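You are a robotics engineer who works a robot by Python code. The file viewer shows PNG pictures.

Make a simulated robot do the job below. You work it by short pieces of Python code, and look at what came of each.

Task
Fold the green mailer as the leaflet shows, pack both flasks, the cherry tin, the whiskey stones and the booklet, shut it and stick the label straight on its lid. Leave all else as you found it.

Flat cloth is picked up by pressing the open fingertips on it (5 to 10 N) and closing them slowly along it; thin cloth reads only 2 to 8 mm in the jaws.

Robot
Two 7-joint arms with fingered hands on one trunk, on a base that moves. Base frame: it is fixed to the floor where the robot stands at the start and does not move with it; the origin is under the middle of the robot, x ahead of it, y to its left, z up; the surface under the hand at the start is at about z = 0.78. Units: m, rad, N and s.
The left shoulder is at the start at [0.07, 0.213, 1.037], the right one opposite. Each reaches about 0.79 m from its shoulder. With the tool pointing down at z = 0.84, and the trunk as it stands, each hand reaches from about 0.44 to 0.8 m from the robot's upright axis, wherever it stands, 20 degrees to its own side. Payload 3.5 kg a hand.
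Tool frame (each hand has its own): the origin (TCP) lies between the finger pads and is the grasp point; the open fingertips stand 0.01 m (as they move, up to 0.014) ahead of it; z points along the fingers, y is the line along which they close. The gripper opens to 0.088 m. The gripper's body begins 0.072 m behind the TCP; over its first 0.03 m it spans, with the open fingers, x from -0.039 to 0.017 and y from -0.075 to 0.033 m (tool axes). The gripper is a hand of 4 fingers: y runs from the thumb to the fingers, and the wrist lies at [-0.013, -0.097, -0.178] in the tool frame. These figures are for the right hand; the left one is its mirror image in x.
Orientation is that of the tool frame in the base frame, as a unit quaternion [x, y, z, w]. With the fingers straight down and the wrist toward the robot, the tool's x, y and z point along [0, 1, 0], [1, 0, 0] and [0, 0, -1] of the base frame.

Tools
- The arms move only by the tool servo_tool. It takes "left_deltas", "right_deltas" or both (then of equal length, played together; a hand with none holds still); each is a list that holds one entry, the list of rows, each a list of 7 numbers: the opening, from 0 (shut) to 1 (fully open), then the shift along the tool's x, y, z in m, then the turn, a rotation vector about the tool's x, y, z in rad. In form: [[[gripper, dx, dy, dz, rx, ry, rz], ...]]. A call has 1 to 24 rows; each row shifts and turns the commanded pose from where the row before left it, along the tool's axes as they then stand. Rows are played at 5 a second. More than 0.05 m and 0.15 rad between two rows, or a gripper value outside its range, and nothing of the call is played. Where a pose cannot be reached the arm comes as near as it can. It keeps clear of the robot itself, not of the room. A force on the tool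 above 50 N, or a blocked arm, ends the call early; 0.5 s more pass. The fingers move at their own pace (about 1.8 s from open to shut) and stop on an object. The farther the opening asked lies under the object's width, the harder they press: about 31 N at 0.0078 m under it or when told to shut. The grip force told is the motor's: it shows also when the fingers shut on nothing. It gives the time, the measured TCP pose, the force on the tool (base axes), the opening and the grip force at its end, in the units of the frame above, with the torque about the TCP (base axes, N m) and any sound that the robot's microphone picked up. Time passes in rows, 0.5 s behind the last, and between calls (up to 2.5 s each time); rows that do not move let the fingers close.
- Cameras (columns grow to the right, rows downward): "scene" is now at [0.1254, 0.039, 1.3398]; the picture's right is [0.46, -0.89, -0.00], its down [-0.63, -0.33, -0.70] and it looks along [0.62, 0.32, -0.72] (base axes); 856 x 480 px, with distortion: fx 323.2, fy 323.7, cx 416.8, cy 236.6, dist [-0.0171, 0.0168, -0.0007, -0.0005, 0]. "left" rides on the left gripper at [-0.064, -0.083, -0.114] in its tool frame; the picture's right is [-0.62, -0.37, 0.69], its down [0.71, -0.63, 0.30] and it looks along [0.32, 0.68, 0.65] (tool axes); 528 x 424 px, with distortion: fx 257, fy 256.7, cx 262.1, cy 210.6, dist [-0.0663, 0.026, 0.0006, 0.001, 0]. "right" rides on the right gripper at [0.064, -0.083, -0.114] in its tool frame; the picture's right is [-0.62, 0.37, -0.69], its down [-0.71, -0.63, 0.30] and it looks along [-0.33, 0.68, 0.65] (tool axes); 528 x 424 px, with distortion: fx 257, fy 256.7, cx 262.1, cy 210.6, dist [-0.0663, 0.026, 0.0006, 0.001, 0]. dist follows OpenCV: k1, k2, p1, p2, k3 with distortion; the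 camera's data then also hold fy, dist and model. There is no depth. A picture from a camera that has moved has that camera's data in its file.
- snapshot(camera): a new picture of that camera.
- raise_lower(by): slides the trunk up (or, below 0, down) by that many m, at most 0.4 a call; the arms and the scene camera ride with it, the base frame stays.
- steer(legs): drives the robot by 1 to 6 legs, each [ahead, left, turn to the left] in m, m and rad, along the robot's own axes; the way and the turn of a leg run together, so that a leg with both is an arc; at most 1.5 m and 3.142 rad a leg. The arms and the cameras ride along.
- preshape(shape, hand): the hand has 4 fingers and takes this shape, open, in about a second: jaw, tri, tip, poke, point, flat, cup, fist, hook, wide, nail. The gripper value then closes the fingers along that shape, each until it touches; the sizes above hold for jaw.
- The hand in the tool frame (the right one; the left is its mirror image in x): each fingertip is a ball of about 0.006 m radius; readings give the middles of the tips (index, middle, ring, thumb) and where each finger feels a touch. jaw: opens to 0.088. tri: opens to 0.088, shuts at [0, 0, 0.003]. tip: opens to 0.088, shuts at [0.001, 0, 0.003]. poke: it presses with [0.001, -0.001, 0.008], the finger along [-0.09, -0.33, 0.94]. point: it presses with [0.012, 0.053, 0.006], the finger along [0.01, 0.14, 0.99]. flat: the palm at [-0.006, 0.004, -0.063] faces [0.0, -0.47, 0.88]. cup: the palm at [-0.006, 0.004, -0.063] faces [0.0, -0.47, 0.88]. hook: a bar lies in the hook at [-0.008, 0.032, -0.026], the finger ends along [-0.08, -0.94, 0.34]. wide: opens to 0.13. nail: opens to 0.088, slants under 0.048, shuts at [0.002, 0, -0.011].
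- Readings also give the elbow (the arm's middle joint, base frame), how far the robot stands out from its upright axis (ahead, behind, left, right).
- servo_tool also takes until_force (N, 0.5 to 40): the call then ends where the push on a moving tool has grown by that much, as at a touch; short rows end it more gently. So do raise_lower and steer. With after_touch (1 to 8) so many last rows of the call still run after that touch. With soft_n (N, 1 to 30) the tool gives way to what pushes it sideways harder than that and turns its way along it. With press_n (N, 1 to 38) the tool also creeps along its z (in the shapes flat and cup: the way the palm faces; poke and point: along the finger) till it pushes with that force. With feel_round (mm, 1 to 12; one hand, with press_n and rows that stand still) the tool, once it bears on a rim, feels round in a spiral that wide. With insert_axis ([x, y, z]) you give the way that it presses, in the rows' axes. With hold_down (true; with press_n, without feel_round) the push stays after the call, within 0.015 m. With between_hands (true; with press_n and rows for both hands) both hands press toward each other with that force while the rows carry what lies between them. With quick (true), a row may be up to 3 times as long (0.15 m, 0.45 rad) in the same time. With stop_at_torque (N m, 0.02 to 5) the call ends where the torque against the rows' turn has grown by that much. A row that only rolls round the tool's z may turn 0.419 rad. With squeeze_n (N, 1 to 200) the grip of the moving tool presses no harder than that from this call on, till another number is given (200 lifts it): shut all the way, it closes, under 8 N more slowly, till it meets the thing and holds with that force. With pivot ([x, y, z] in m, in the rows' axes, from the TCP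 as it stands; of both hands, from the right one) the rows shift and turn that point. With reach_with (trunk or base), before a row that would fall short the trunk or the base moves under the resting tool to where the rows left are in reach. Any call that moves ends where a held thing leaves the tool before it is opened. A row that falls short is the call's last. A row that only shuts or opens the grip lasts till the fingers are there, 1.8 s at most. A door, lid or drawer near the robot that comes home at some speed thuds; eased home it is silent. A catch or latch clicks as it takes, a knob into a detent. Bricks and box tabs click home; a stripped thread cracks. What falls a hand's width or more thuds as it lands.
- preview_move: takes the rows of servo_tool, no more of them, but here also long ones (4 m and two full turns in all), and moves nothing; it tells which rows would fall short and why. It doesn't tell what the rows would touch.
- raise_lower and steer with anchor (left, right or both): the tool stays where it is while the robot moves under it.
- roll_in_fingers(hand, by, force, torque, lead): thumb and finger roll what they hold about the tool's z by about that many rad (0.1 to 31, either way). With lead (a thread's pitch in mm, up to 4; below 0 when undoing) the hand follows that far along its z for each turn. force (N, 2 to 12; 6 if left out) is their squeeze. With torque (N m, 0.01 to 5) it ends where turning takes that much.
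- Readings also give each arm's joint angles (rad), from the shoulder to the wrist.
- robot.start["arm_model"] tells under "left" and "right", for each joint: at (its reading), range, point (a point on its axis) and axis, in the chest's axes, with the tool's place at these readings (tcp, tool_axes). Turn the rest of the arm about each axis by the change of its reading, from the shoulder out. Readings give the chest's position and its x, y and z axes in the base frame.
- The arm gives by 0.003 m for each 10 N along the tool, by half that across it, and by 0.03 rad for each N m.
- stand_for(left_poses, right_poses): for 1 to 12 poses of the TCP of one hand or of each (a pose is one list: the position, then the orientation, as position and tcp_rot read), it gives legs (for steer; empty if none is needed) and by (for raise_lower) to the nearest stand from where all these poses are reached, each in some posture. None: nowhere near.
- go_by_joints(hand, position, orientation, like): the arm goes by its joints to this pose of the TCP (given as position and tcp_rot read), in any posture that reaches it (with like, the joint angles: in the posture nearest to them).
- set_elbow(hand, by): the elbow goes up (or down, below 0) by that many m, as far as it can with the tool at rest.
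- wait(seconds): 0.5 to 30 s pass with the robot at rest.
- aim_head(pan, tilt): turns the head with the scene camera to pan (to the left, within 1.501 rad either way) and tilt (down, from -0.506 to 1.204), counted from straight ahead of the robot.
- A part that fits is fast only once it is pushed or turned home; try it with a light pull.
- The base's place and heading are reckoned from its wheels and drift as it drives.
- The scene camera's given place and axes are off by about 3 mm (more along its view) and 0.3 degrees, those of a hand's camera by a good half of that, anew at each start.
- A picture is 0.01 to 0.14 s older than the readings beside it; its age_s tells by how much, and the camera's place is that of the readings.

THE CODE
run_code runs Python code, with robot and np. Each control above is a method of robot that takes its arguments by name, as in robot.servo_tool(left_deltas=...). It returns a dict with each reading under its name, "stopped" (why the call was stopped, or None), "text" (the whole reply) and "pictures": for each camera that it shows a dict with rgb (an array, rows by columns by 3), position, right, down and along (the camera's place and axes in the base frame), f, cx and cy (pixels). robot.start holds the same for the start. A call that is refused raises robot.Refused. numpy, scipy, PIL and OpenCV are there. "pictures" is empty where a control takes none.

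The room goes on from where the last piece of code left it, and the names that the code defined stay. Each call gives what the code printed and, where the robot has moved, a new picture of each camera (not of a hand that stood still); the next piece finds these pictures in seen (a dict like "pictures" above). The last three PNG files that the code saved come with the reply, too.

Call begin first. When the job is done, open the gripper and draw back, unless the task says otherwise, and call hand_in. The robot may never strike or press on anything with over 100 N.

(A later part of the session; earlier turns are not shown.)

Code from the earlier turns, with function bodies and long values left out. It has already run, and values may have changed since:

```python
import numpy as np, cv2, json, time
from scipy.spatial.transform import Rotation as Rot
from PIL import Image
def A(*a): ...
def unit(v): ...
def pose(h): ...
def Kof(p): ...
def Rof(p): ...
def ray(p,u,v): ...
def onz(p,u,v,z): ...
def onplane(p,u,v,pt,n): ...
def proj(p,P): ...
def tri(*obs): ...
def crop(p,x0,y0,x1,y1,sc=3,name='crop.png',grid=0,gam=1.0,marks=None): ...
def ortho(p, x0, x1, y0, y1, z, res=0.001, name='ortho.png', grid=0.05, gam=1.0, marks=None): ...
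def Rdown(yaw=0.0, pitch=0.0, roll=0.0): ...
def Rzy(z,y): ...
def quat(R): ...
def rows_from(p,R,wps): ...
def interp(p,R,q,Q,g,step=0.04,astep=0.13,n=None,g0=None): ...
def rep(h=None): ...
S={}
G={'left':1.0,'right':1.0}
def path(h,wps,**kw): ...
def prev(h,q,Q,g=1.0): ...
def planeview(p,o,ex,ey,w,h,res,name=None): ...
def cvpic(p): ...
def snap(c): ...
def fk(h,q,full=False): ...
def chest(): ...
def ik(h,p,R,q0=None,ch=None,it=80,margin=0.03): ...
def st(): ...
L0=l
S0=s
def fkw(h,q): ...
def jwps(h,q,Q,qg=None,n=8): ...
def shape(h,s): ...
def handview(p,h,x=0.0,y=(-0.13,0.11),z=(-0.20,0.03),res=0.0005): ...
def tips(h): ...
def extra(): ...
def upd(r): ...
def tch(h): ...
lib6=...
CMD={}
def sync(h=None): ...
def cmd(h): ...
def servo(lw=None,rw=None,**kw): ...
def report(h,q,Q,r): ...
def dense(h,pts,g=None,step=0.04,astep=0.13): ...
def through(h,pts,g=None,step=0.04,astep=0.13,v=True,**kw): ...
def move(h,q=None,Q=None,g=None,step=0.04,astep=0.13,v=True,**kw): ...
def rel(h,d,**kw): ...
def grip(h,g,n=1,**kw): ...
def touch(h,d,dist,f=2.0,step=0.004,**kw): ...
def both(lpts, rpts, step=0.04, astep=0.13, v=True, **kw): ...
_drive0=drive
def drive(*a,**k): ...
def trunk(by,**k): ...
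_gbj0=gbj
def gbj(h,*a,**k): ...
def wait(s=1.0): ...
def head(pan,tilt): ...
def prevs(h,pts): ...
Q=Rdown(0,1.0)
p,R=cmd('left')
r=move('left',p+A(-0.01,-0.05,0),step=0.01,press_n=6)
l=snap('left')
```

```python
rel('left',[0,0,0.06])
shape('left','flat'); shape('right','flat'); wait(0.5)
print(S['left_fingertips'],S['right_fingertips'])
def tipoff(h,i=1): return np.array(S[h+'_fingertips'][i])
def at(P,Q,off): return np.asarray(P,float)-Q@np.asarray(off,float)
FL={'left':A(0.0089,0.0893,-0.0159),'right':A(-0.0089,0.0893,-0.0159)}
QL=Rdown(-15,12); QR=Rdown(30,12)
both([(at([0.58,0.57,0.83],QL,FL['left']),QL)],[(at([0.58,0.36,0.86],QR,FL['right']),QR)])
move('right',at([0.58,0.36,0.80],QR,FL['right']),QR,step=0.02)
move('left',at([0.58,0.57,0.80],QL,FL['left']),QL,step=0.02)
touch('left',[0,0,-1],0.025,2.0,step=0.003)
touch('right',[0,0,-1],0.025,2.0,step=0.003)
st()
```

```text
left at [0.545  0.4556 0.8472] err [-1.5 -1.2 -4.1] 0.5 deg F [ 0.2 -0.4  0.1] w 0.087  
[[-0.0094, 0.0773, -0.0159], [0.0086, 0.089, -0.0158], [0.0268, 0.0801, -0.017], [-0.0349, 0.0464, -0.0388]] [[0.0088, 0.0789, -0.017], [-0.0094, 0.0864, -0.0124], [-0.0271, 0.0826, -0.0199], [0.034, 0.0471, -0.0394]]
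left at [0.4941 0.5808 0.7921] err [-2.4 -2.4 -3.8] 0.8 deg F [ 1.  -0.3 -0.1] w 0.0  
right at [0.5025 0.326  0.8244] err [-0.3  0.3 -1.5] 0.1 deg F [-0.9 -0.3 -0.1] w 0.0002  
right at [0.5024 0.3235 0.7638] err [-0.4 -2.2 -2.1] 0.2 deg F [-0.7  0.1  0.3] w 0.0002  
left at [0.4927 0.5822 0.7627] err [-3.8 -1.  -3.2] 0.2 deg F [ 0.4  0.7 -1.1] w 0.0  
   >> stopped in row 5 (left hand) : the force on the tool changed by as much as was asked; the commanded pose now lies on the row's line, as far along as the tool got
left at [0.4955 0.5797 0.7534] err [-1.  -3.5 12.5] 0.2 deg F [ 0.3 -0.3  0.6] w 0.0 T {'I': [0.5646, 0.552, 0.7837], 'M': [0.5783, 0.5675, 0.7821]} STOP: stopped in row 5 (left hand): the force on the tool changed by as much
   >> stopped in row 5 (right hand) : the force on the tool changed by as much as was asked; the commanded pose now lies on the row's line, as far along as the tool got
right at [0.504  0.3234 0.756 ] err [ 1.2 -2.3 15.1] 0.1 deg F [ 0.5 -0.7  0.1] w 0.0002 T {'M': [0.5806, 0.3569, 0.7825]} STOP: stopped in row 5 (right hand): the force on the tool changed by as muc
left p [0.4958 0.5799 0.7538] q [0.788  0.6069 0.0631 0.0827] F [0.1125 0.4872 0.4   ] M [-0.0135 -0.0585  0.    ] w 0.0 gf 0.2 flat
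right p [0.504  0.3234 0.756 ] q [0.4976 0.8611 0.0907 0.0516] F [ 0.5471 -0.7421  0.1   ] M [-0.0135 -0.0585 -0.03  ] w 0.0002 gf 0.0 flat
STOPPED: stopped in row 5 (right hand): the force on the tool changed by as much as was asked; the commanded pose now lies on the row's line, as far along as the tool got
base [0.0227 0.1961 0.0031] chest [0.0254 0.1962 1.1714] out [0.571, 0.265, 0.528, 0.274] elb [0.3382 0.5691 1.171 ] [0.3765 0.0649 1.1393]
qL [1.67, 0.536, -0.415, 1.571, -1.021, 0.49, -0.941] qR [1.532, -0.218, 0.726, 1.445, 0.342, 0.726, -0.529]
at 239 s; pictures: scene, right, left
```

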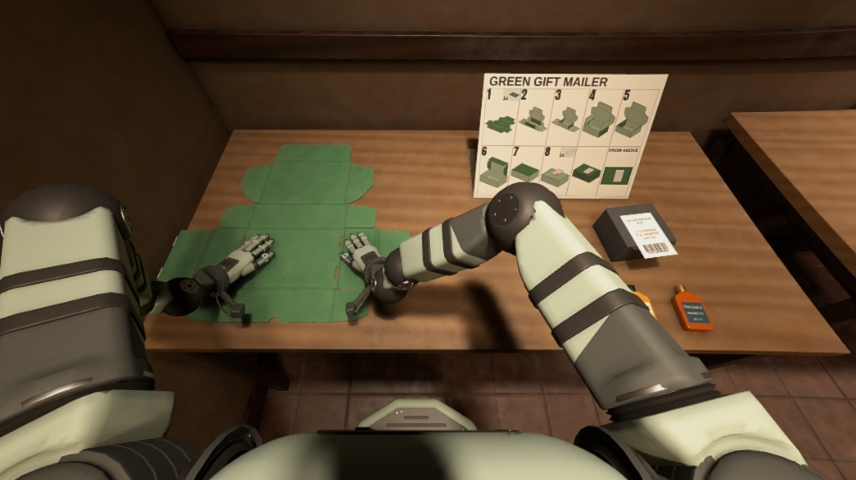

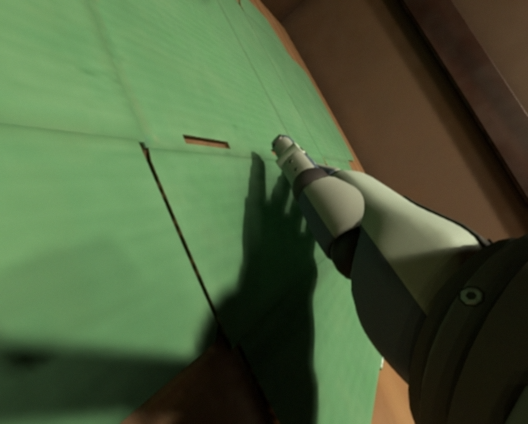

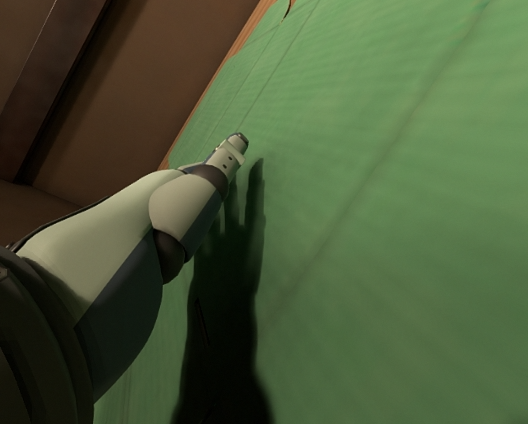

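```python
def both_rel(dl,dr=None,**kw):
    dr=dl if dr is None else dr
    return both([(cmd('left')[0]+np.asarray(dl,float),cmd('left')[1])],[(cmd('right')[0]+np.asarray(dr,float),cmd('right')[1])],**kw)
both([cmd('left')]*4,[cmd('right')]*4,press_n=4)
both_rel([0,-0.05,0],step=0.008,press_n=4)
s=snap('scene'); ortho(s,0.28,1.0,-0.1,0.85,0.782,0.001,'a.png',0.05)
```

```text
left at [0.4942 0.5814 0.7516] err [-1.3  1.7 -1.8] 0.1 deg F [ 0.5 -0.2  1.9] w 0.0 T {'I': [0.5635, 0.5532, 0.7827], 'M': [0.5785, 0.5686, 0.783]} 
right at [0.5023 0.3219 0.7519] err [-1.7 -1.5 -4.1] 0.3 deg F [-0.3 -0.7  3.3] w 0.0002 T {'I': [0.5615, 0.3677, 0.7836], 'M': [0.5795, 0.3561, 0.7836]} 
left at [0.494  0.5304 0.7489] err [-0.2 -1.  -2.7] 0.4 deg F [-0.3  1.5  3.2] w 0.0 T {'I': [0.5647, 0.5016, 0.7819], 'M': [0.5764, 0.516, 0.7811]} 
right at [0.5028 0.2714 0.7507] err [ 0.5 -0.5 -1.2] 0.2 deg F [-0.6  0.5  2.7] w 0.0002 T {'M': [0.5807, 0.3057, 0.7832]}
at 242 s; pictures: scene, right, left, a.png
```

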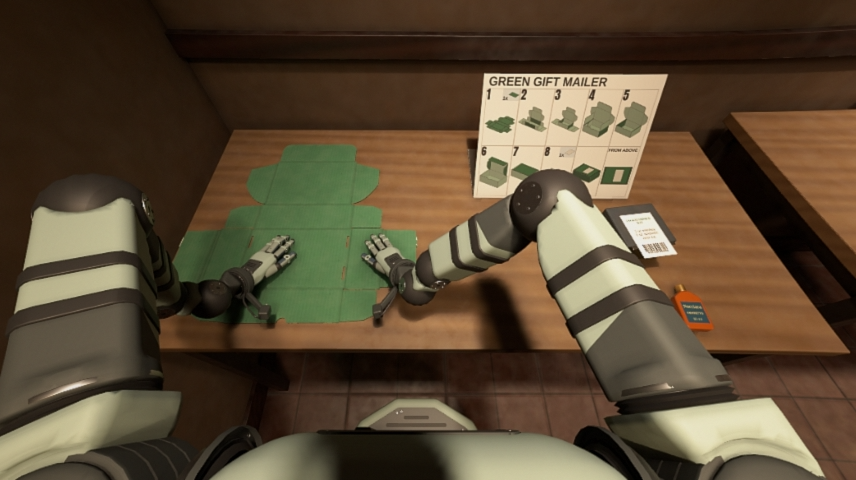

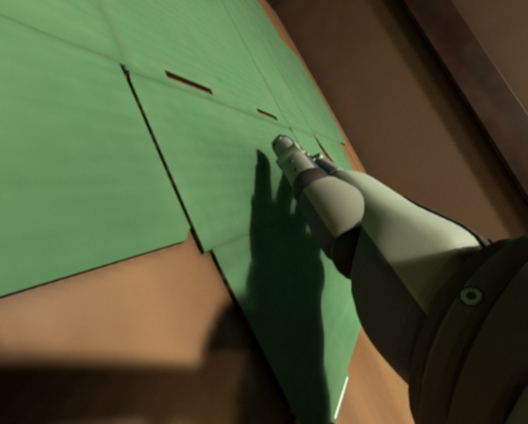

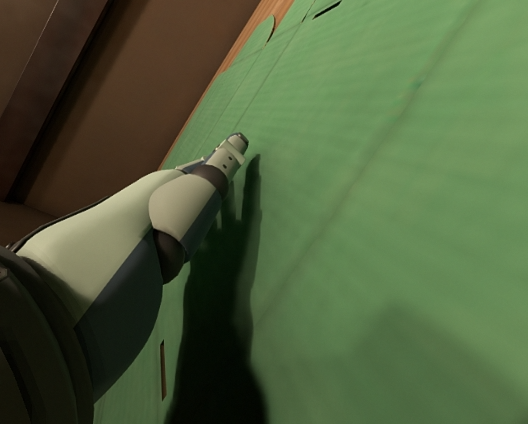

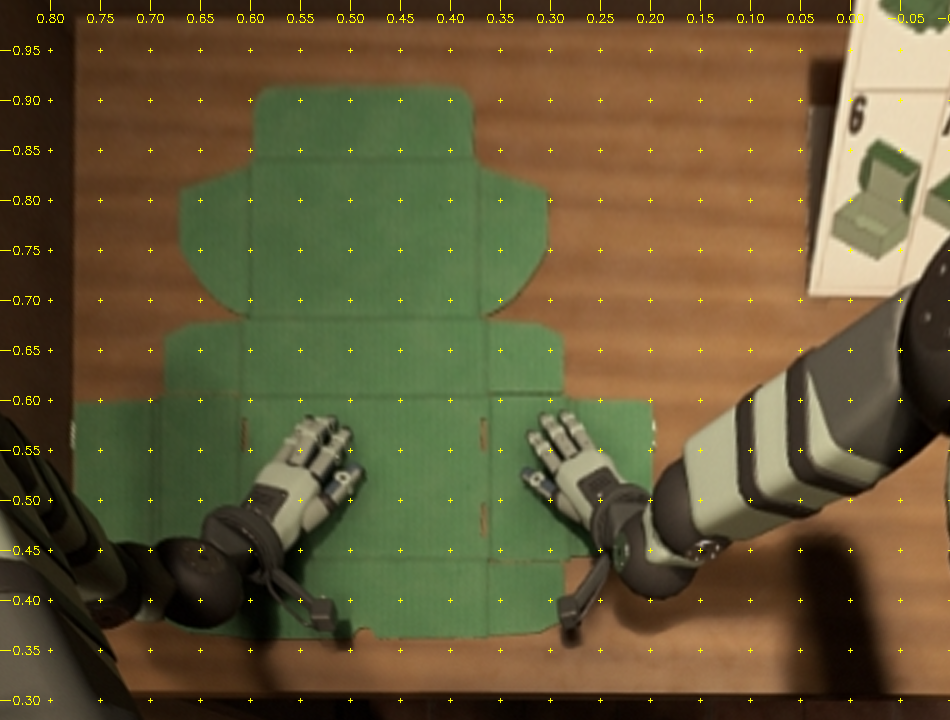

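```python
both([cmd('left')]*8,[cmd('right')]*8,press_n=9)
both_rel([0,-0.05,0],step=0.006,press_n=9)
s=snap('scene'); ortho(s,0.28,1.0,-0.1,0.85,0.782,0.001,'a.png',0.05)
print(S['left_fingertips'],S['right_fingertips'])
```

```text
left at [0.4917 0.53   0.7481] err [-2.3 -0.4 -0.8] 1.0 deg F [-2.8  0.2  8.5] w 0.0 T {'M': [0.5753, 0.5173, 0.7835], 'R': [0.5716, 0.5377, 0.7838]} 
right at [0.5012 0.2712 0.7478] err [-1.6 -0.2 -2.9] 1.4 deg F [1.3 1.9 8.9] w 0.0002 T {'I': [0.561, 0.3162, 0.7821], 'M': [0.5787, 0.3043, 0.783], 'R': [0.5807, 0.2844, 0.7826]} 
left at [0.4942 0.4815 0.7489] err [2.5 1.5 0.8] 0.7 deg F [ 0.6  2.5 11.1] w 0.0807 T {'I': [0.5623, 0.4541, 0.7832], 'M': [0.5774, 0.4706, 0.7838], 'R': [0.5736, 0.4902, 0.7841]} 
right at [0.4998 0.2224 0.7504] err [-1.4  1.2  2.6] 0.7 deg F [0.3 4.  7.7] w 0.0002 T {'I': [0.5585, 0.2673, 0.7825], 'M': [0.5758, 0.2568, 0.7832]} 
[[-0.0095, 0.0812, -0.0215], [0.0092, 0.0897, -0.0164], [0.0283, 0.0824, -0.0208], [-0.0334, 0.0463, -0.0395]] [[0.0095, 0.0814, -0.0207], [-0.0092, 0.0896, -0.0164], [-0.0277, 0.0819, -0.0209], [0.034, 0.0471, -0.0394]]
at 247 s; pictures: scene, right, left, a.png
```

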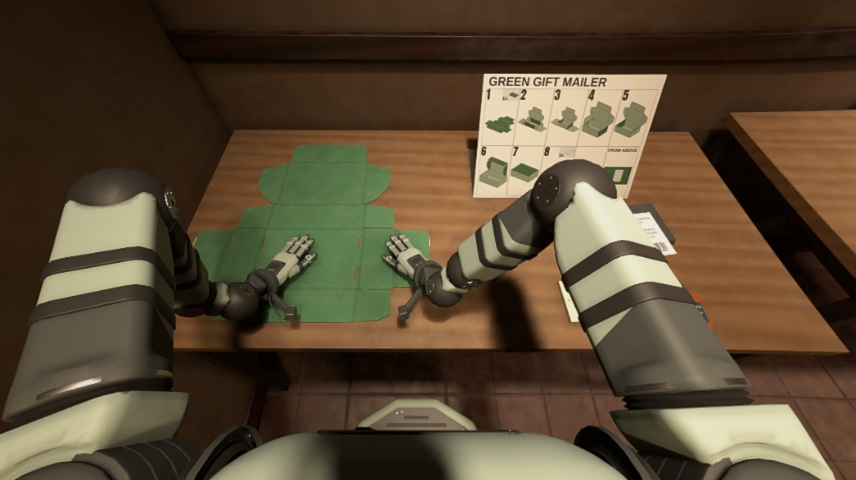

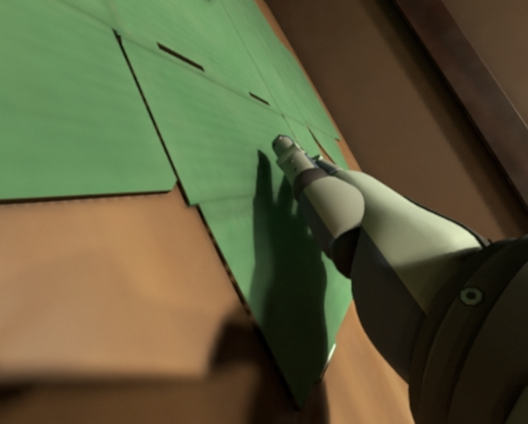

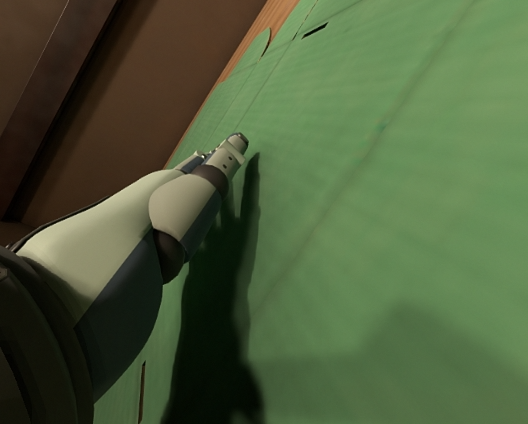

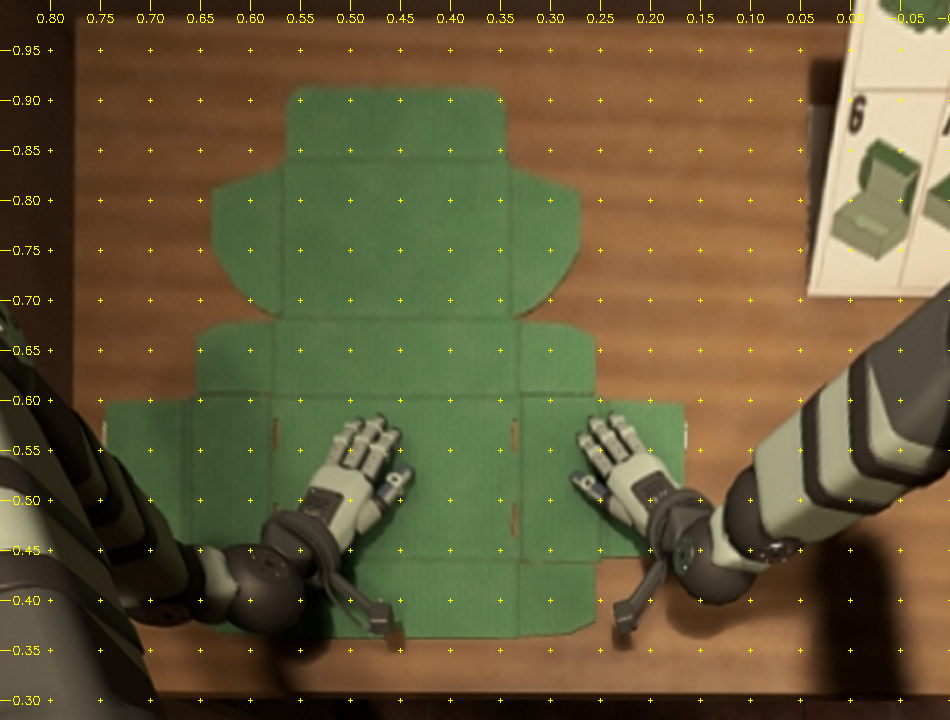

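```python
lib7=r'''
ZT=0.780; ZC=0.781
HB,HW=0.083,0.1265      # half depth / half width of the base
HF,HBK,HS,SP,HI=0.078,0.080,0.080,0.007,0.0775
EW=0.124; LW=0.116; LL=0.161; TK=0.075
def T4(R=np.eye(3),t=(0,0,0)):
    M=np.eye(4); M[:3,:3]=R; M[:3,3]=t; return M
def hinge(o,out,ang):
    # child frame: x outward, y along the crease, z the inner face; ang>0 folds toward the inner face
    out=A(out[0],out[1],0); R=np.stack([out,np.cross([0,0,1.],out),A(0,0,1)],1)
    return T4(R@Rot.from_euler('y',-ang,degrees=True).as_matrix(),(o[0],o[1],0))
def rect(l,w): return [(0,-w),(l,-w),(l,w),(0,w)]
BOX=dict(x=0.527,y=0.5075,yaw=0.,F=0,B=0,L=0,T=0,FL=0,FR=0,BL=0,BR=0,SL=0,SR=0,PL=0,PR=0,IL=0,IR=0,LL=0,LR=0,dz=0,pit=0,rol=0)
def frames(b):
    M={}; M['base']=T4(Rot.from_euler('ZYX',[b['yaw'],b.get('pit',0),b.get('rol',0)],degrees=True).as_matrix(),(b['x'],b['y'],ZC+b.get('dz',0)))
    M['F']=M['base']@hinge((-HB,0),(-1,0),b['F']); M['B']=M['base']@hinge((HB,0),(1,0),b['B'])
    M['L']=M['B']@hinge((HBK,0),(1,0),b['L']); M['T']=M['L']@hinge((LL,0),(1,0),b['T'])
    for s,n in((1,'L'),(-1,'R')):
        M['F'+n]=M['F']@hinge((0,-s*EW),(0,-s),b['F'+n]); M['B'+n]=M['B']@hinge((0,s*EW),(0,s),b['B'+n])
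        M['S'+n]=M['base']@hinge((0,s*HW),(0,s),b['S'+n]); M['P'+n]=M['S'+n]@hinge((HS,0),(1,0),b['P'+n]); M['I'+n]=M['P'+n]@hinge((SP,0),(1,0),b['I'+n])
        M['L'+n]=M['L']@hinge((0,s*LW),(0,s),b['L'+n])
    return M
EAR=[(0,0.002),(0.073,0.002),(0.077,0.005),(0.077,0.060),(0.055,0.072),(0,0.076)]
LFL=[(0,0.002),(0.02,0.008),(0.04,0.024),(0.06,0.052),(0.070,0.074),(0.070,0.130),(0,0.153)]
def fl(P,s): return [(a,s*c) for a,c in P]
POLY={'base':[(-HB,-HW),(HB,-HW),(HB,HW),(-HB,HW)],'F':rect(HF,EW),'B':rect(HBK,EW),'L':rect(LL,LW),
 'T':[(0,-.111),(TK-.015,-.111),(TK-.004,-.107),(TK,-.096),(TK,.096),(TK-.004,.107),(TK-.015,.111),(0,.111)],
 'FL':fl(EAR,1),'FR':fl(EAR,-1),'BL':fl(EAR,-1),'BR':fl(EAR,1),'LL':fl(LFL,-1),'LR':fl(LFL,1)}
for n in 'LR':
    POLY['S'+n]=rect(HS,0.082); POLY['P'+n]=rect(SP,0.080); POLY['I'+n]=rect(HI,0.078)
def polys(b):
    M=frames(b); return {k:(M[k]@np.array([[a,c,0,1] for a,c in POLY[k]]).T).T[:,:3] for k in POLY}
def W(b,k,a,c=0.,n=0.): return (frames(b)[k]@A(a,c,n,1))[:3]
def overlay(p,b=None,box=None,sc=2,name='ov.png',gam=0.8,keys=None,marks=None,grid=0):
    b=BOX if b is None else b; H,Wd=p['rgb'].shape[:2]; PP=polys(b)
    if box is None:
        uv=proj(p,np.vstack(list(PP.values()))); uv=uv[np.abs(uv).max(1)<3000]
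        box=(int(max(0,uv[:,0].min()-30)),int(max(0,uv[:,1].min()-30)),int(min(Wd,uv[:,0].max()+30)),int(min(H,uv[:,1].max()+30)))
    c=crop(p,*box,sc,None,gam=gam,marks=marks,grid=grid)
    for k,P in PP.items():
        if keys and k not in keys: continue
        for i in range(len(P)):
            seg=np.linspace(P[i],P[(i+1)%len(P)],12); cc=(seg-p['position'])@Rof(p)
            ok=(cc[:,2]>0.01)&(np.hypot(cc[:,0],cc[:,1])<1.7*cc[:,2])
            uv=(proj(p,seg)-box[:2]+0.5)*sc
            for j in range(11):
                if ok[j] and ok[j+1]: cv2.line(c,tuple(int(a*16) for a in uv[j]),tuple(int(a*16) for a in uv[j+1]),(255,60,255),1,cv2.LINE_AA,4)
    if name: Image.fromarray(c).save(name)
    return c
def green(p):
    im=p['rgb'].astype(float); return (im[...,1]-im[...,0])/(im.sum(2)+30)
'''
open('lib7.py','w').write(lib7); exec(lib7)
both_rel([0,0,0.05],step=0.02)
BOX.update(x=0.527,y=0.5075,yaw=0.1)
overlay(L0,BOX,(200,60,528,360),4,'a.png')
overlay(S0,BOX,None,4,'b.png')
```

```text
left at [0.4926 0.4807 0.7933] err [-1.6 -0.8 -5.6] 2.2 deg F [ 0.8 -0.1  0. ] w 0.0  
right at [0.5019 0.2212 0.7956] err [ 2.1 -1.2 -4.8] 1.4 deg F [-0.6 -0.2  0.2] w 0.0805
at 248 s; pictures: scene, right, left, a.png, b.png
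```

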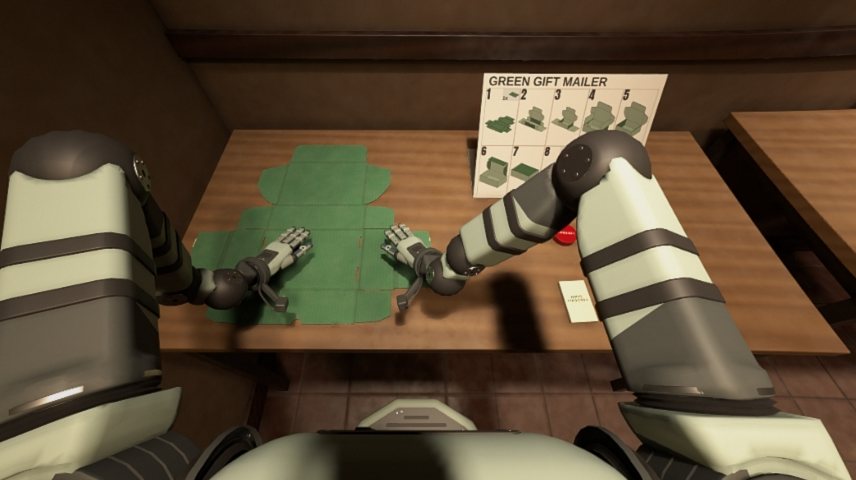

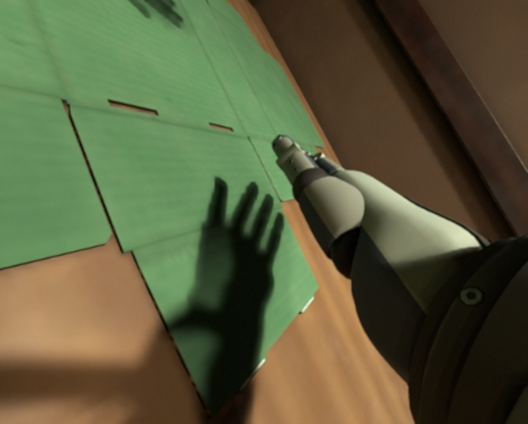

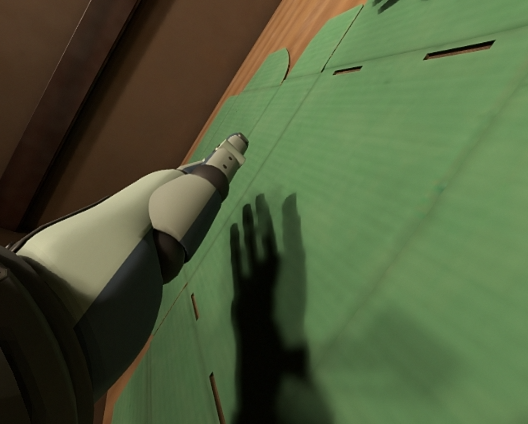

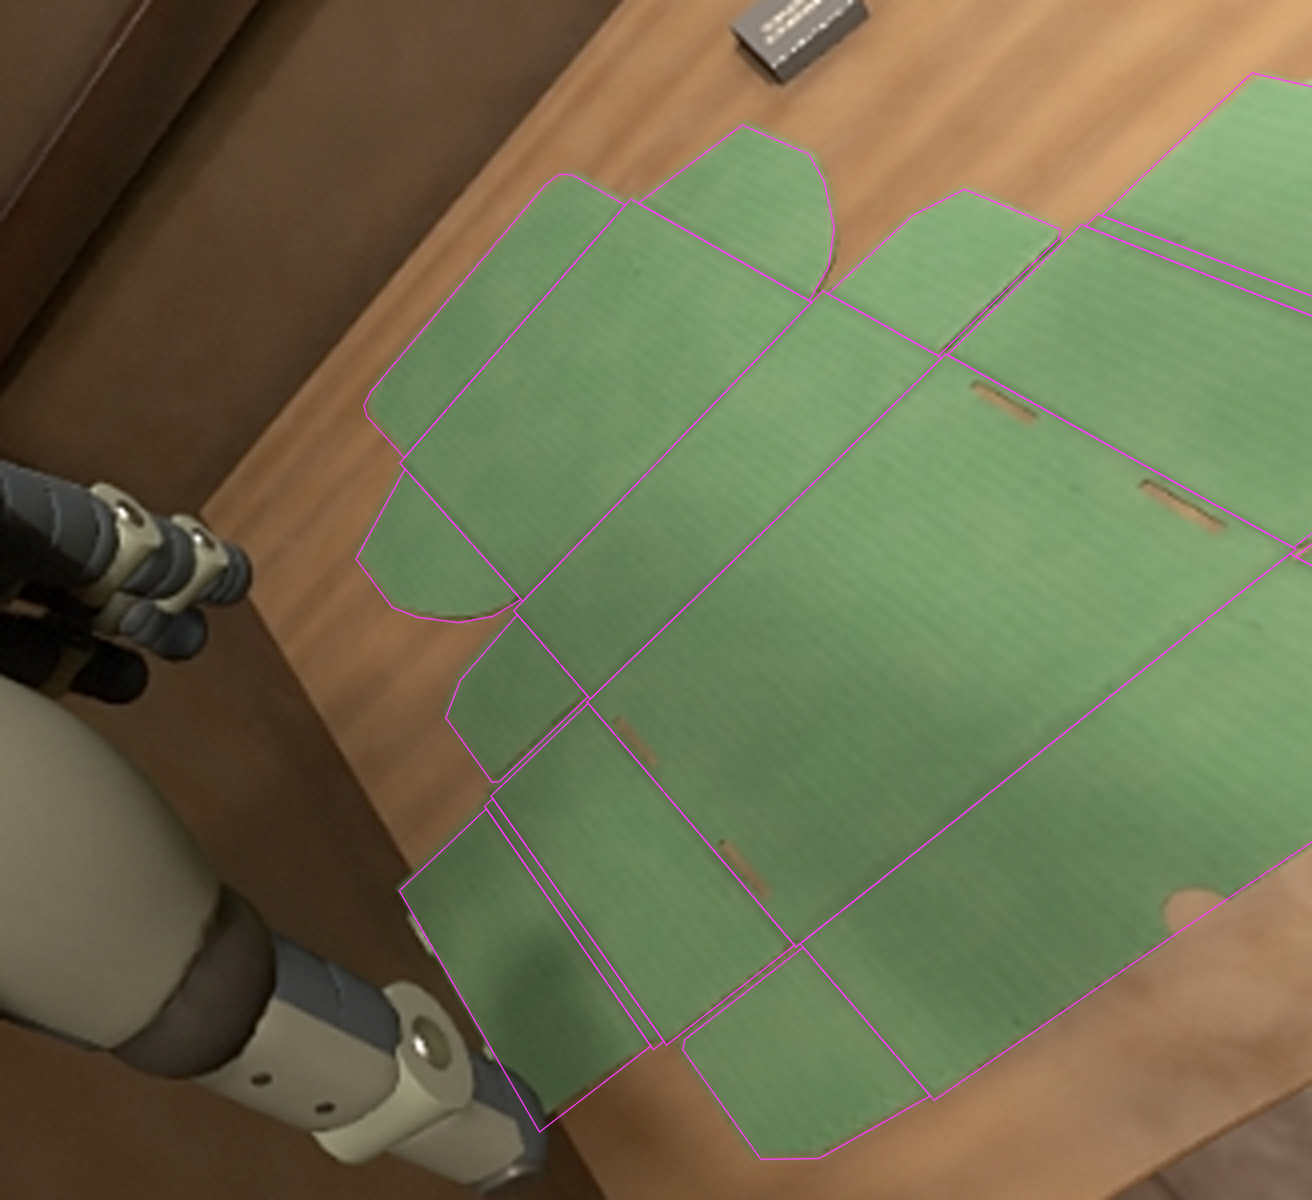

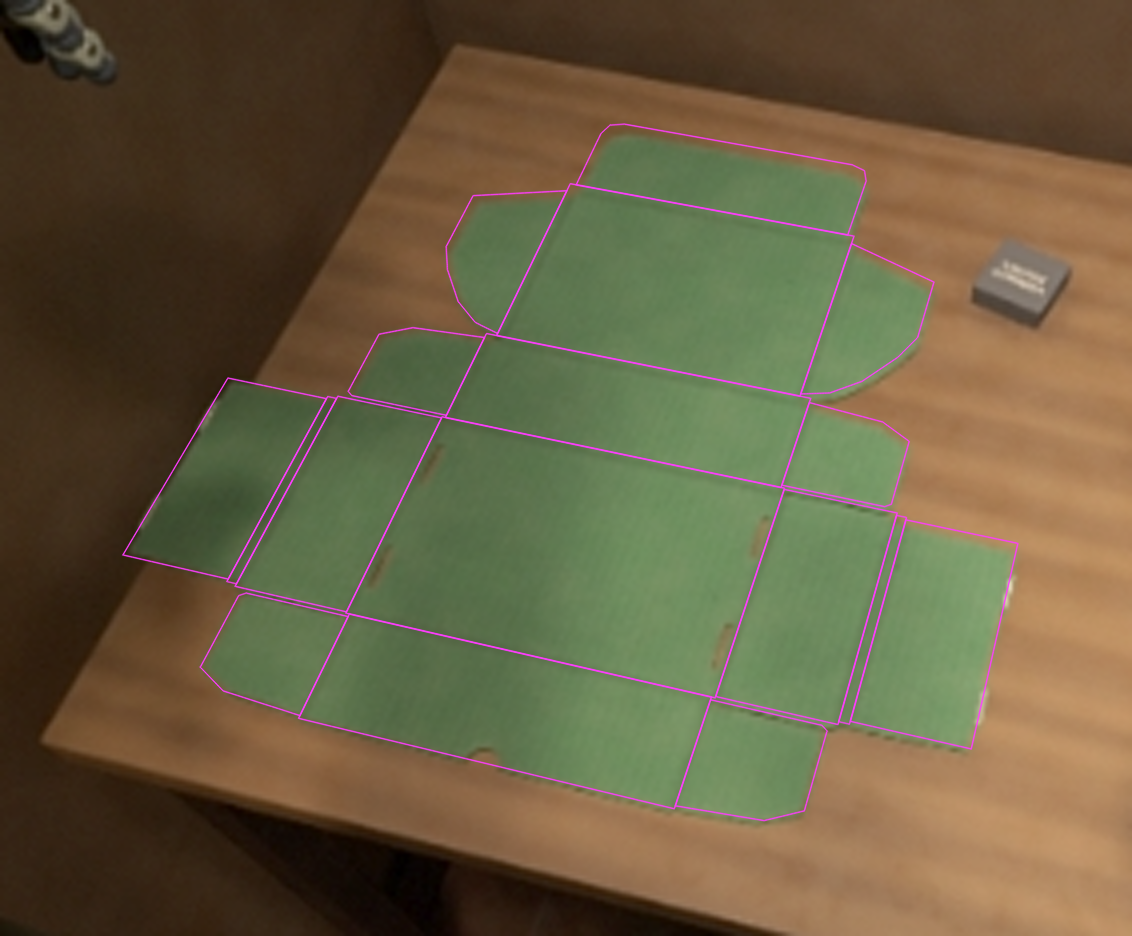

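```python
sync()
def flatdown(PL,PR,QL,QR,f=9):
    both([(at([PL[0],PL[1],0.82],QL,FL['left']),QL)],[(at([PR[0],PR[1],0.82],QR,FL['right']),QR)],v=False)
    both([(at([PL[0],PL[1],0.789],QL,FL['left']),QL)],[(at([PR[0],PR[1],0.789],QR,FL['right']),QR)],step=0.01,v=False)
    both([cmd('left')]*8,[cmd('right')]*8,press_n=f)
QL=Rdown(-15,8); QR=Rdown(30,8)
flatdown((0.58,0.60),(0.58,0.39),QL,QR,10)
both_rel([0,-0.096,0],step=0.004,press_n=10)
s=snap('scene'); ortho(s,0.28,1.0,-0.1,0.85,0.782,0.001,'a.png',0.05)
```

```text
left at [0.4935 0.6131 0.7519] err [-0.9 -0.6 -8.9] 2.1 deg F [ 0.1  0.9 10.7] w 0.0 T {'I': [0.5639, 0.5838, 0.7822], 'M': [0.5789, 0.6002, 0.7817]} 
right at [0.4965 0.353  0.7521] err [-4.4 -1.6 -8.7] 2.0 deg F [ 0.9 -0.1 10. ] w 0.0 T {'I': [0.5572, 0.3995, 0.7834], 'M': [0.5763, 0.3886, 0.7824], 'R': [0.5779, 0.3684, 0.7832]} 
left at [0.4927 0.5194 0.7527] err [-0.8  2.3  0.8] 1.3 deg F [ 0.8  5.4 13. ] w 0.0 T {'I': [0.5641, 0.4914, 0.782], 'M': [0.5767, 0.5066, 0.783]} 
right at [0.4959 0.2599 0.7553] err [-0.6  2.9  3.2] 0.5 deg F [-0.2  3.1  9. ] w 0.0806 T {'M': [0.5741, 0.2961, 0.7837]}
at 259 s; pictures: scene, right, left, a.png
```

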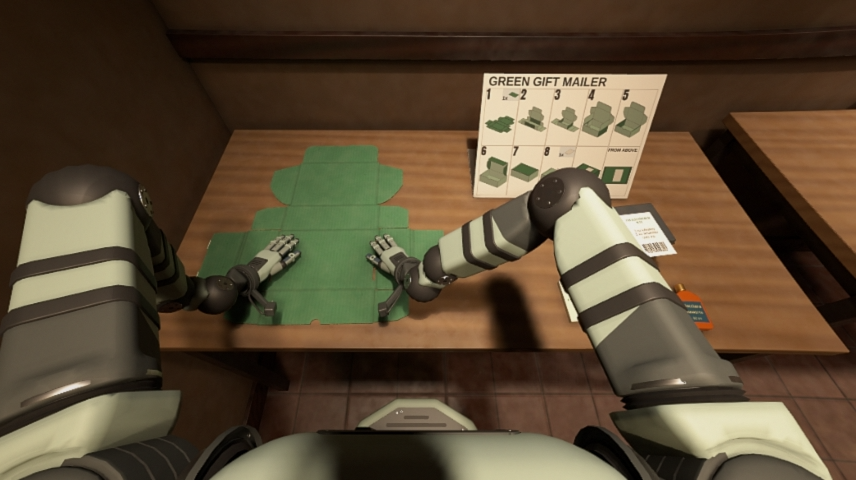

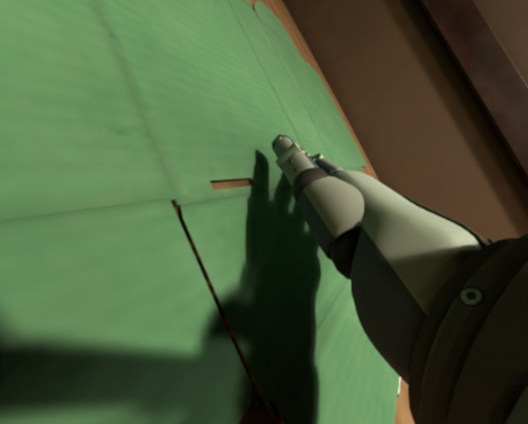

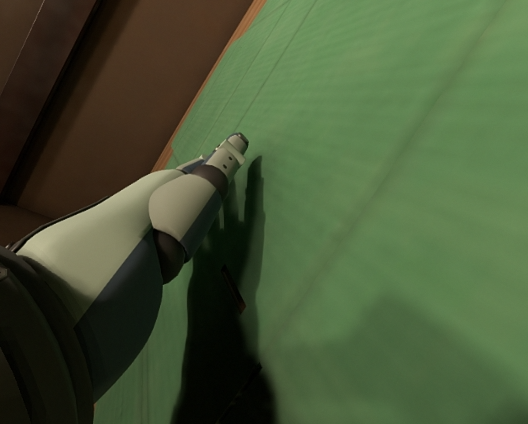

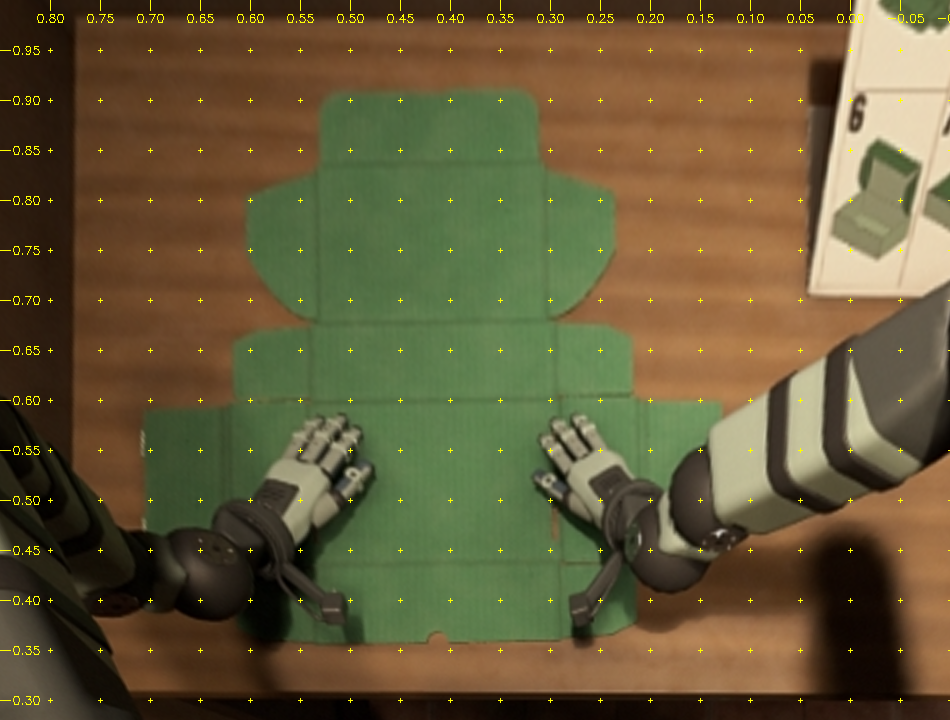

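```python
both_rel([0,0,0.08],step=0.02); sync()
shape('left','jaw'); shape('right','jaw')
both([(A(0.50,0.55,1.0),Rdown(-10,0))],[(A(0.48,0.15,1.0),Rdown(30,0))])
drive(-0.05,0.2,0.0)
CAL=[]
def grab(c):
    wait(0.5); p=snap(c); p['cam']=c; CAL.append(p); return p
for (pl,yl,tl),(pr,yr,tr),(pan,tilt) in [(([0.42,0.56,1.08],-10,0),([0.42,0.10,1.05],50,0),(0.0,1.0)),
                                 (([0.47,0.52,0.95],-30,0),([0.47,0.17,0.95],60,0),(0.3,0.9)),
                                 (([0.55,0.56,1.00],-55,-10),([0.55,0.12,1.0],70,-10),(0.2,1.1))]:
    both([(A(*pl),Rdown(yl,tl))],[(A(*pr),Rdown(yr,tr))]); head(pan,tilt); print(S['stands out'])
    for c in ('left','right','scene'): grab(c)
Image.fromarray(np.vstack([np.hstack([p['rgb'] for p in CAL if p['cam']==c]) for c in('left','right')])).save('a.png')
```

```text
left at [0.4935 0.5167 0.8263] err [ 0.8 -2.7 -6.4] 2.8 deg F [0.4 0.2 0.6] w 0.0  
right at [0.4997 0.2565 0.8296] err [ 3.8 -3.4 -5.7] 2.1 deg F [0.5 0.4 0.1] w 0.0806  
left at [0.5001 0.5502 1.0001] err [0.1 0.2 0.1] 0.2 deg F [-0.5  0.8  0.2] w 0.0821  
right at [0.477 0.151 0.999] err [-3.  1. -1.] 0.2 deg F [-0.9 -0.6  0.6] w 0.0799  
left p [0.4279 0.5535 1.    ] q [ 0.7665  0.6422 -0.002  -0.0002] F [ 0.2624  0.2473 -0.3   ] M [-0.0045 -0.0195  0.    ] w 0.0821 gf 0.2 jaw
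right p [0.4049 0.1558 1.0005] q [ 0.5002  0.8659  0.0011 -0.0009] F [ 0.3897 -0.09   -0.1   ] M [-0.0217 -0.0052  0.    ] w 0.0799 gf 0.1 jaw
base [-0.0483  0.2023 -0.0039] chest [-0.0466  0.1996  1.1736] out [0.543, 0.265, 0.442, 0.385] elb [0.203  0.4692 1.4   ] [ 0.2359 -0.118   1.3427]
qL [2.546, 0.127, -0.675, 2.023, -0.689, -0.002, -0.536] qR [2.295, 0.433, 0.944, 2.162, 0.705, 0.202, -0.428]
left at [0.4217 0.5597 1.0785] err [ 1.7 -0.3 -1.5] 0.2 deg F [-0.6  0.4  0.2] w 0.0821  
right at [0.4191 0.0979 1.0484] err [-0.9 -2.1 -1.6] 0.4 deg F [-0.9  0.9  0.3] w 0.0799  
[0.536, 0.265, 0.44, 0.462]
left at [0.4733 0.5207 0.9483] err [ 3.3  0.7 -1.7] 0.2 deg F [ 0.1 -0.2  0.3] w 0.0821  
right at [0.4723 0.1693 0.948 ] err [ 2.3 -0.7 -2. ] 0.1 deg F [ 0.2  0.1 -0.1] w 0.0799  
[0.588, 0.265, 0.454, 0.387]
left at [0.5531 0.5597 1.0001] err [ 3.1 -0.3  0.1] 0.3 deg F [ 0.5 -0.3  0.2] w 0.0821  
right at [0.5509 0.1186 0.9992] err [ 0.9 -1.4 -0.8] 0.3 deg F [-0.1  0.  -0.1] w 0.0799  
[0.663, 0.265, 0.504, 0.332]
at 282 s; pictures: scene, right, left, a.png
```

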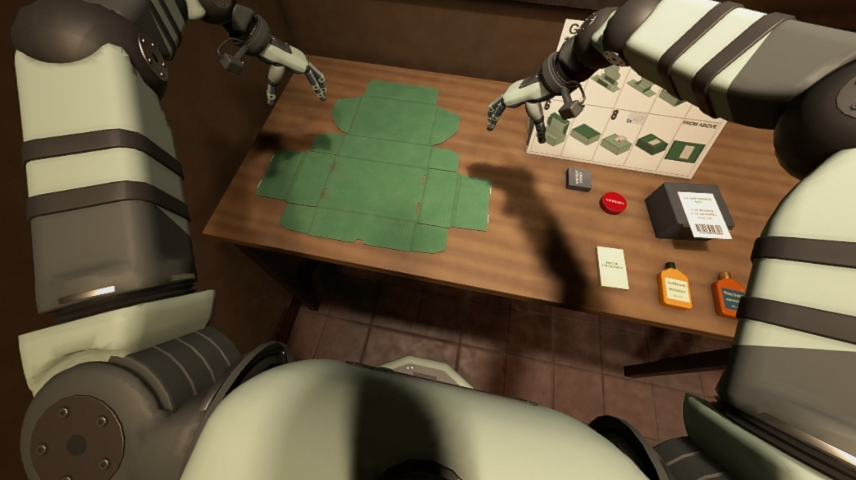

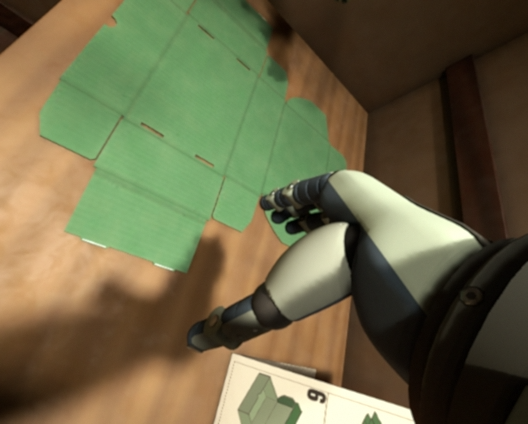

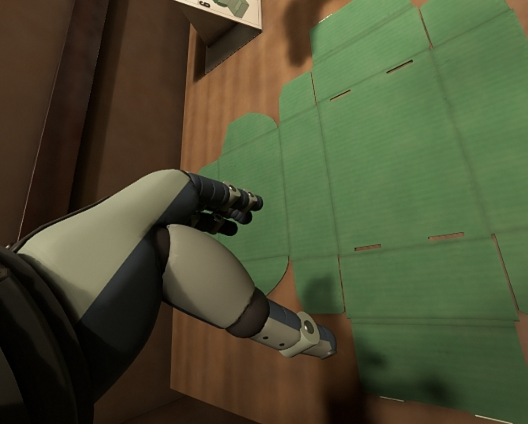

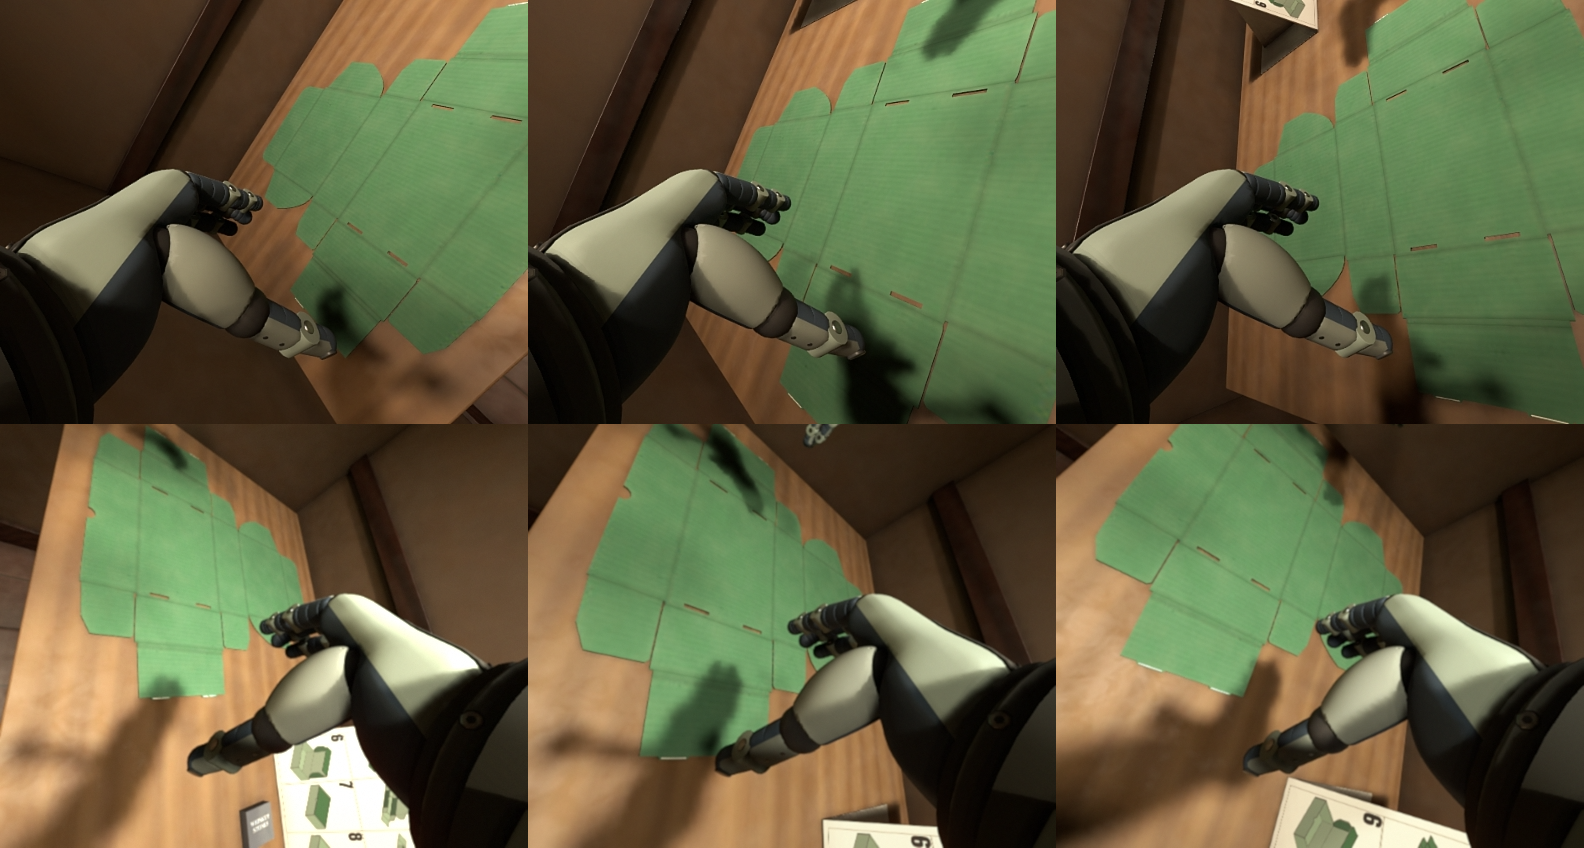

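```python
from scipy.optimize import least_squares
BOX.update(x=0.521,y=0.417,yaw=1.0)
def gimg(p):
    q=dict(p); g=green(p); q['rgb']=np.clip((g+0.15)*700,0,255).astype(np.uint8); 
    im=p['rgb'].astype(float); return q
def patch(p,P,h,res=0.0005,z=0.7815):
    xs=np.arange(-h,h+1e-9,res); X,Y=np.meshgrid(P[0]-xs,P[1]-xs,indexing='ij')
    uv=proj(p,np.stack([X.ravel(),Y.ravel(),np.full(X.size,z)],1)).astype(np.float32)
    H,Wd=p['rgb'].shape[:2]
    if uv.min()<2 or uv[:,0].max()>Wd-3 or uv[:,1].max()>H-3: return None
    g=cv2.remap(green(p).astype(np.float32),uv[:,0].reshape(X.shape),uv[:,1].reshape(X.shape),cv2.INTER_LINEAR)
    return cv2.GaussianBlur(g,(0,0),2.5)
PP=polys(BOX)
feats=[PP[k][i] for k,ii in dict(FL=[3,4],FR=[3,4],BL=[3],BR=[3],IL=[0,1,2,3],IR=[0,1,2,3],T=[0,2,5,7],LL=[0,5],LR=[0,5]).items() for i in ii]
feats+=[W(BOX,'F',0.074,0)]+[W(BOX,'base',a,b) for a in(-.043,.043) for b in(-.12,.12)]
obs=[]
for j,P in enumerate(feats):
    big={i:patch(p,P,0.030) for i,p in enumerate(CAL)}; sm={i:patch(p,P,0.020) for i,p in enumerate(CAL)}
    ids=[i for i in big if big[i] is not None]
    sc={}
    for i in ids:
        for k in ids:
            m=cv2.matchTemplate(big[k],sm[i],cv2.TM_CCOEFF_NORMED); _,mx,_,loc=cv2.minMaxLoc(m); sc[i,k]=(mx,loc,m)
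    if not ids: continue
    ref=max(ids,key=lambda i:sum(sc[i,k][0]**4 for k in ids))
    for k in ids:
        mx,(a,b),m=sc[ref,k]
        if mx>0.93 and 0<a<m.shape[1]-1 and 0<b<m.shape[0]-1:
            da=0.5*(m[b,a-1]-m[b,a+1])/(m[b,a-1]-2*m[b,a]+m[b,a+1]); db=0.5*(m[b-1,a]-m[b+1,a])/(m[b-1,a]-2*m[b,a]+m[b+1,a])
            X=A(P[0]-(b+db-20)*0.0005,P[1]-(a+da-20)*0.0005,0.7815); obs.append((j,k,proj(CAL[k],X)[0]))
print(len(obs),[sum(1 for o in obs if o[1]==k) for k in range(9)])
cams=['left','right','scene']
def corr(p,c):
    q=dict(p); R=Rof(p); q['position']=p['position']+R@c[:3]; R2=R@Rot.from_rotvec(c[3:]).as_matrix()
    q['right'],q['down'],q['along']=R2.T; return q
def resid(x,pr=True):
    C=x[:18].reshape(3,6); X=x[18:].reshape(-1,2); cp=[corr(p,C[cams.index(p['cam'])]) for p in CAL]
    r=np.concatenate([(proj(cp[k],A(X[j,0],X[j,1],0.7815))[0]-uv) for j,k,uv in obs])/0.4
    if not pr: return r*0.4
    s=np.array([[.0017]*3+[.003]*3]*2+[[.003,.003,.005]+[.005]*3])
    return np.r_[r,(C/s).ravel(),((X-np.array(feats)[:,:2])/0.05).ravel()]
x0=np.r_[np.zeros(18),np.array(feats)[:,:2].ravel()]
sol=least_squares(resid,x0,loss='soft_l1',x_scale=0.001); C=sol.x[:18].reshape(3,6)
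print(C[:,:3]*1000,np.degrees(C[:,3:]),np.sqrt(np.mean(resid(sol.x,False)**2)),np.median(np.abs(resid(sol.x,False))))
CORR=dict(zip(cams,C))
a=ortho(corr(CAL[6],C[0]),0.33,0.95,0.1,0.74,0.7815,0.0007,'a.png',0.05,gam=0.8)
a=ortho(corr(CAL[1],C[1]),0.33,0.95,0.1,0.74,0.7815,0.0007,'b.png',0.05,gam=0.8)
a=ortho(corr(CAL[5],C[2]),0.33,0.95,0.1,0.74,0.7815,0.0007,'c.png',0.05,gam=0.8)
```

```text
165 [18, 22, 26, 10, 14, 22, 12, 16, 25]
[[-0.0745 -3.0284  0.6306]
 [ 6.1285  0.4502 -2.0368]
 [ 1.5841 -2.3051 -2.1276]] [[-0.555   0.159  -0.0066]
 [ 0.1561 -0.6689 -0.0033]
 [ 0.0063 -0.1591 -0.4461]] 0.29636652191881596 0.1424738365899998
at 282 s; pictures: a.png, b.png, c.png
```

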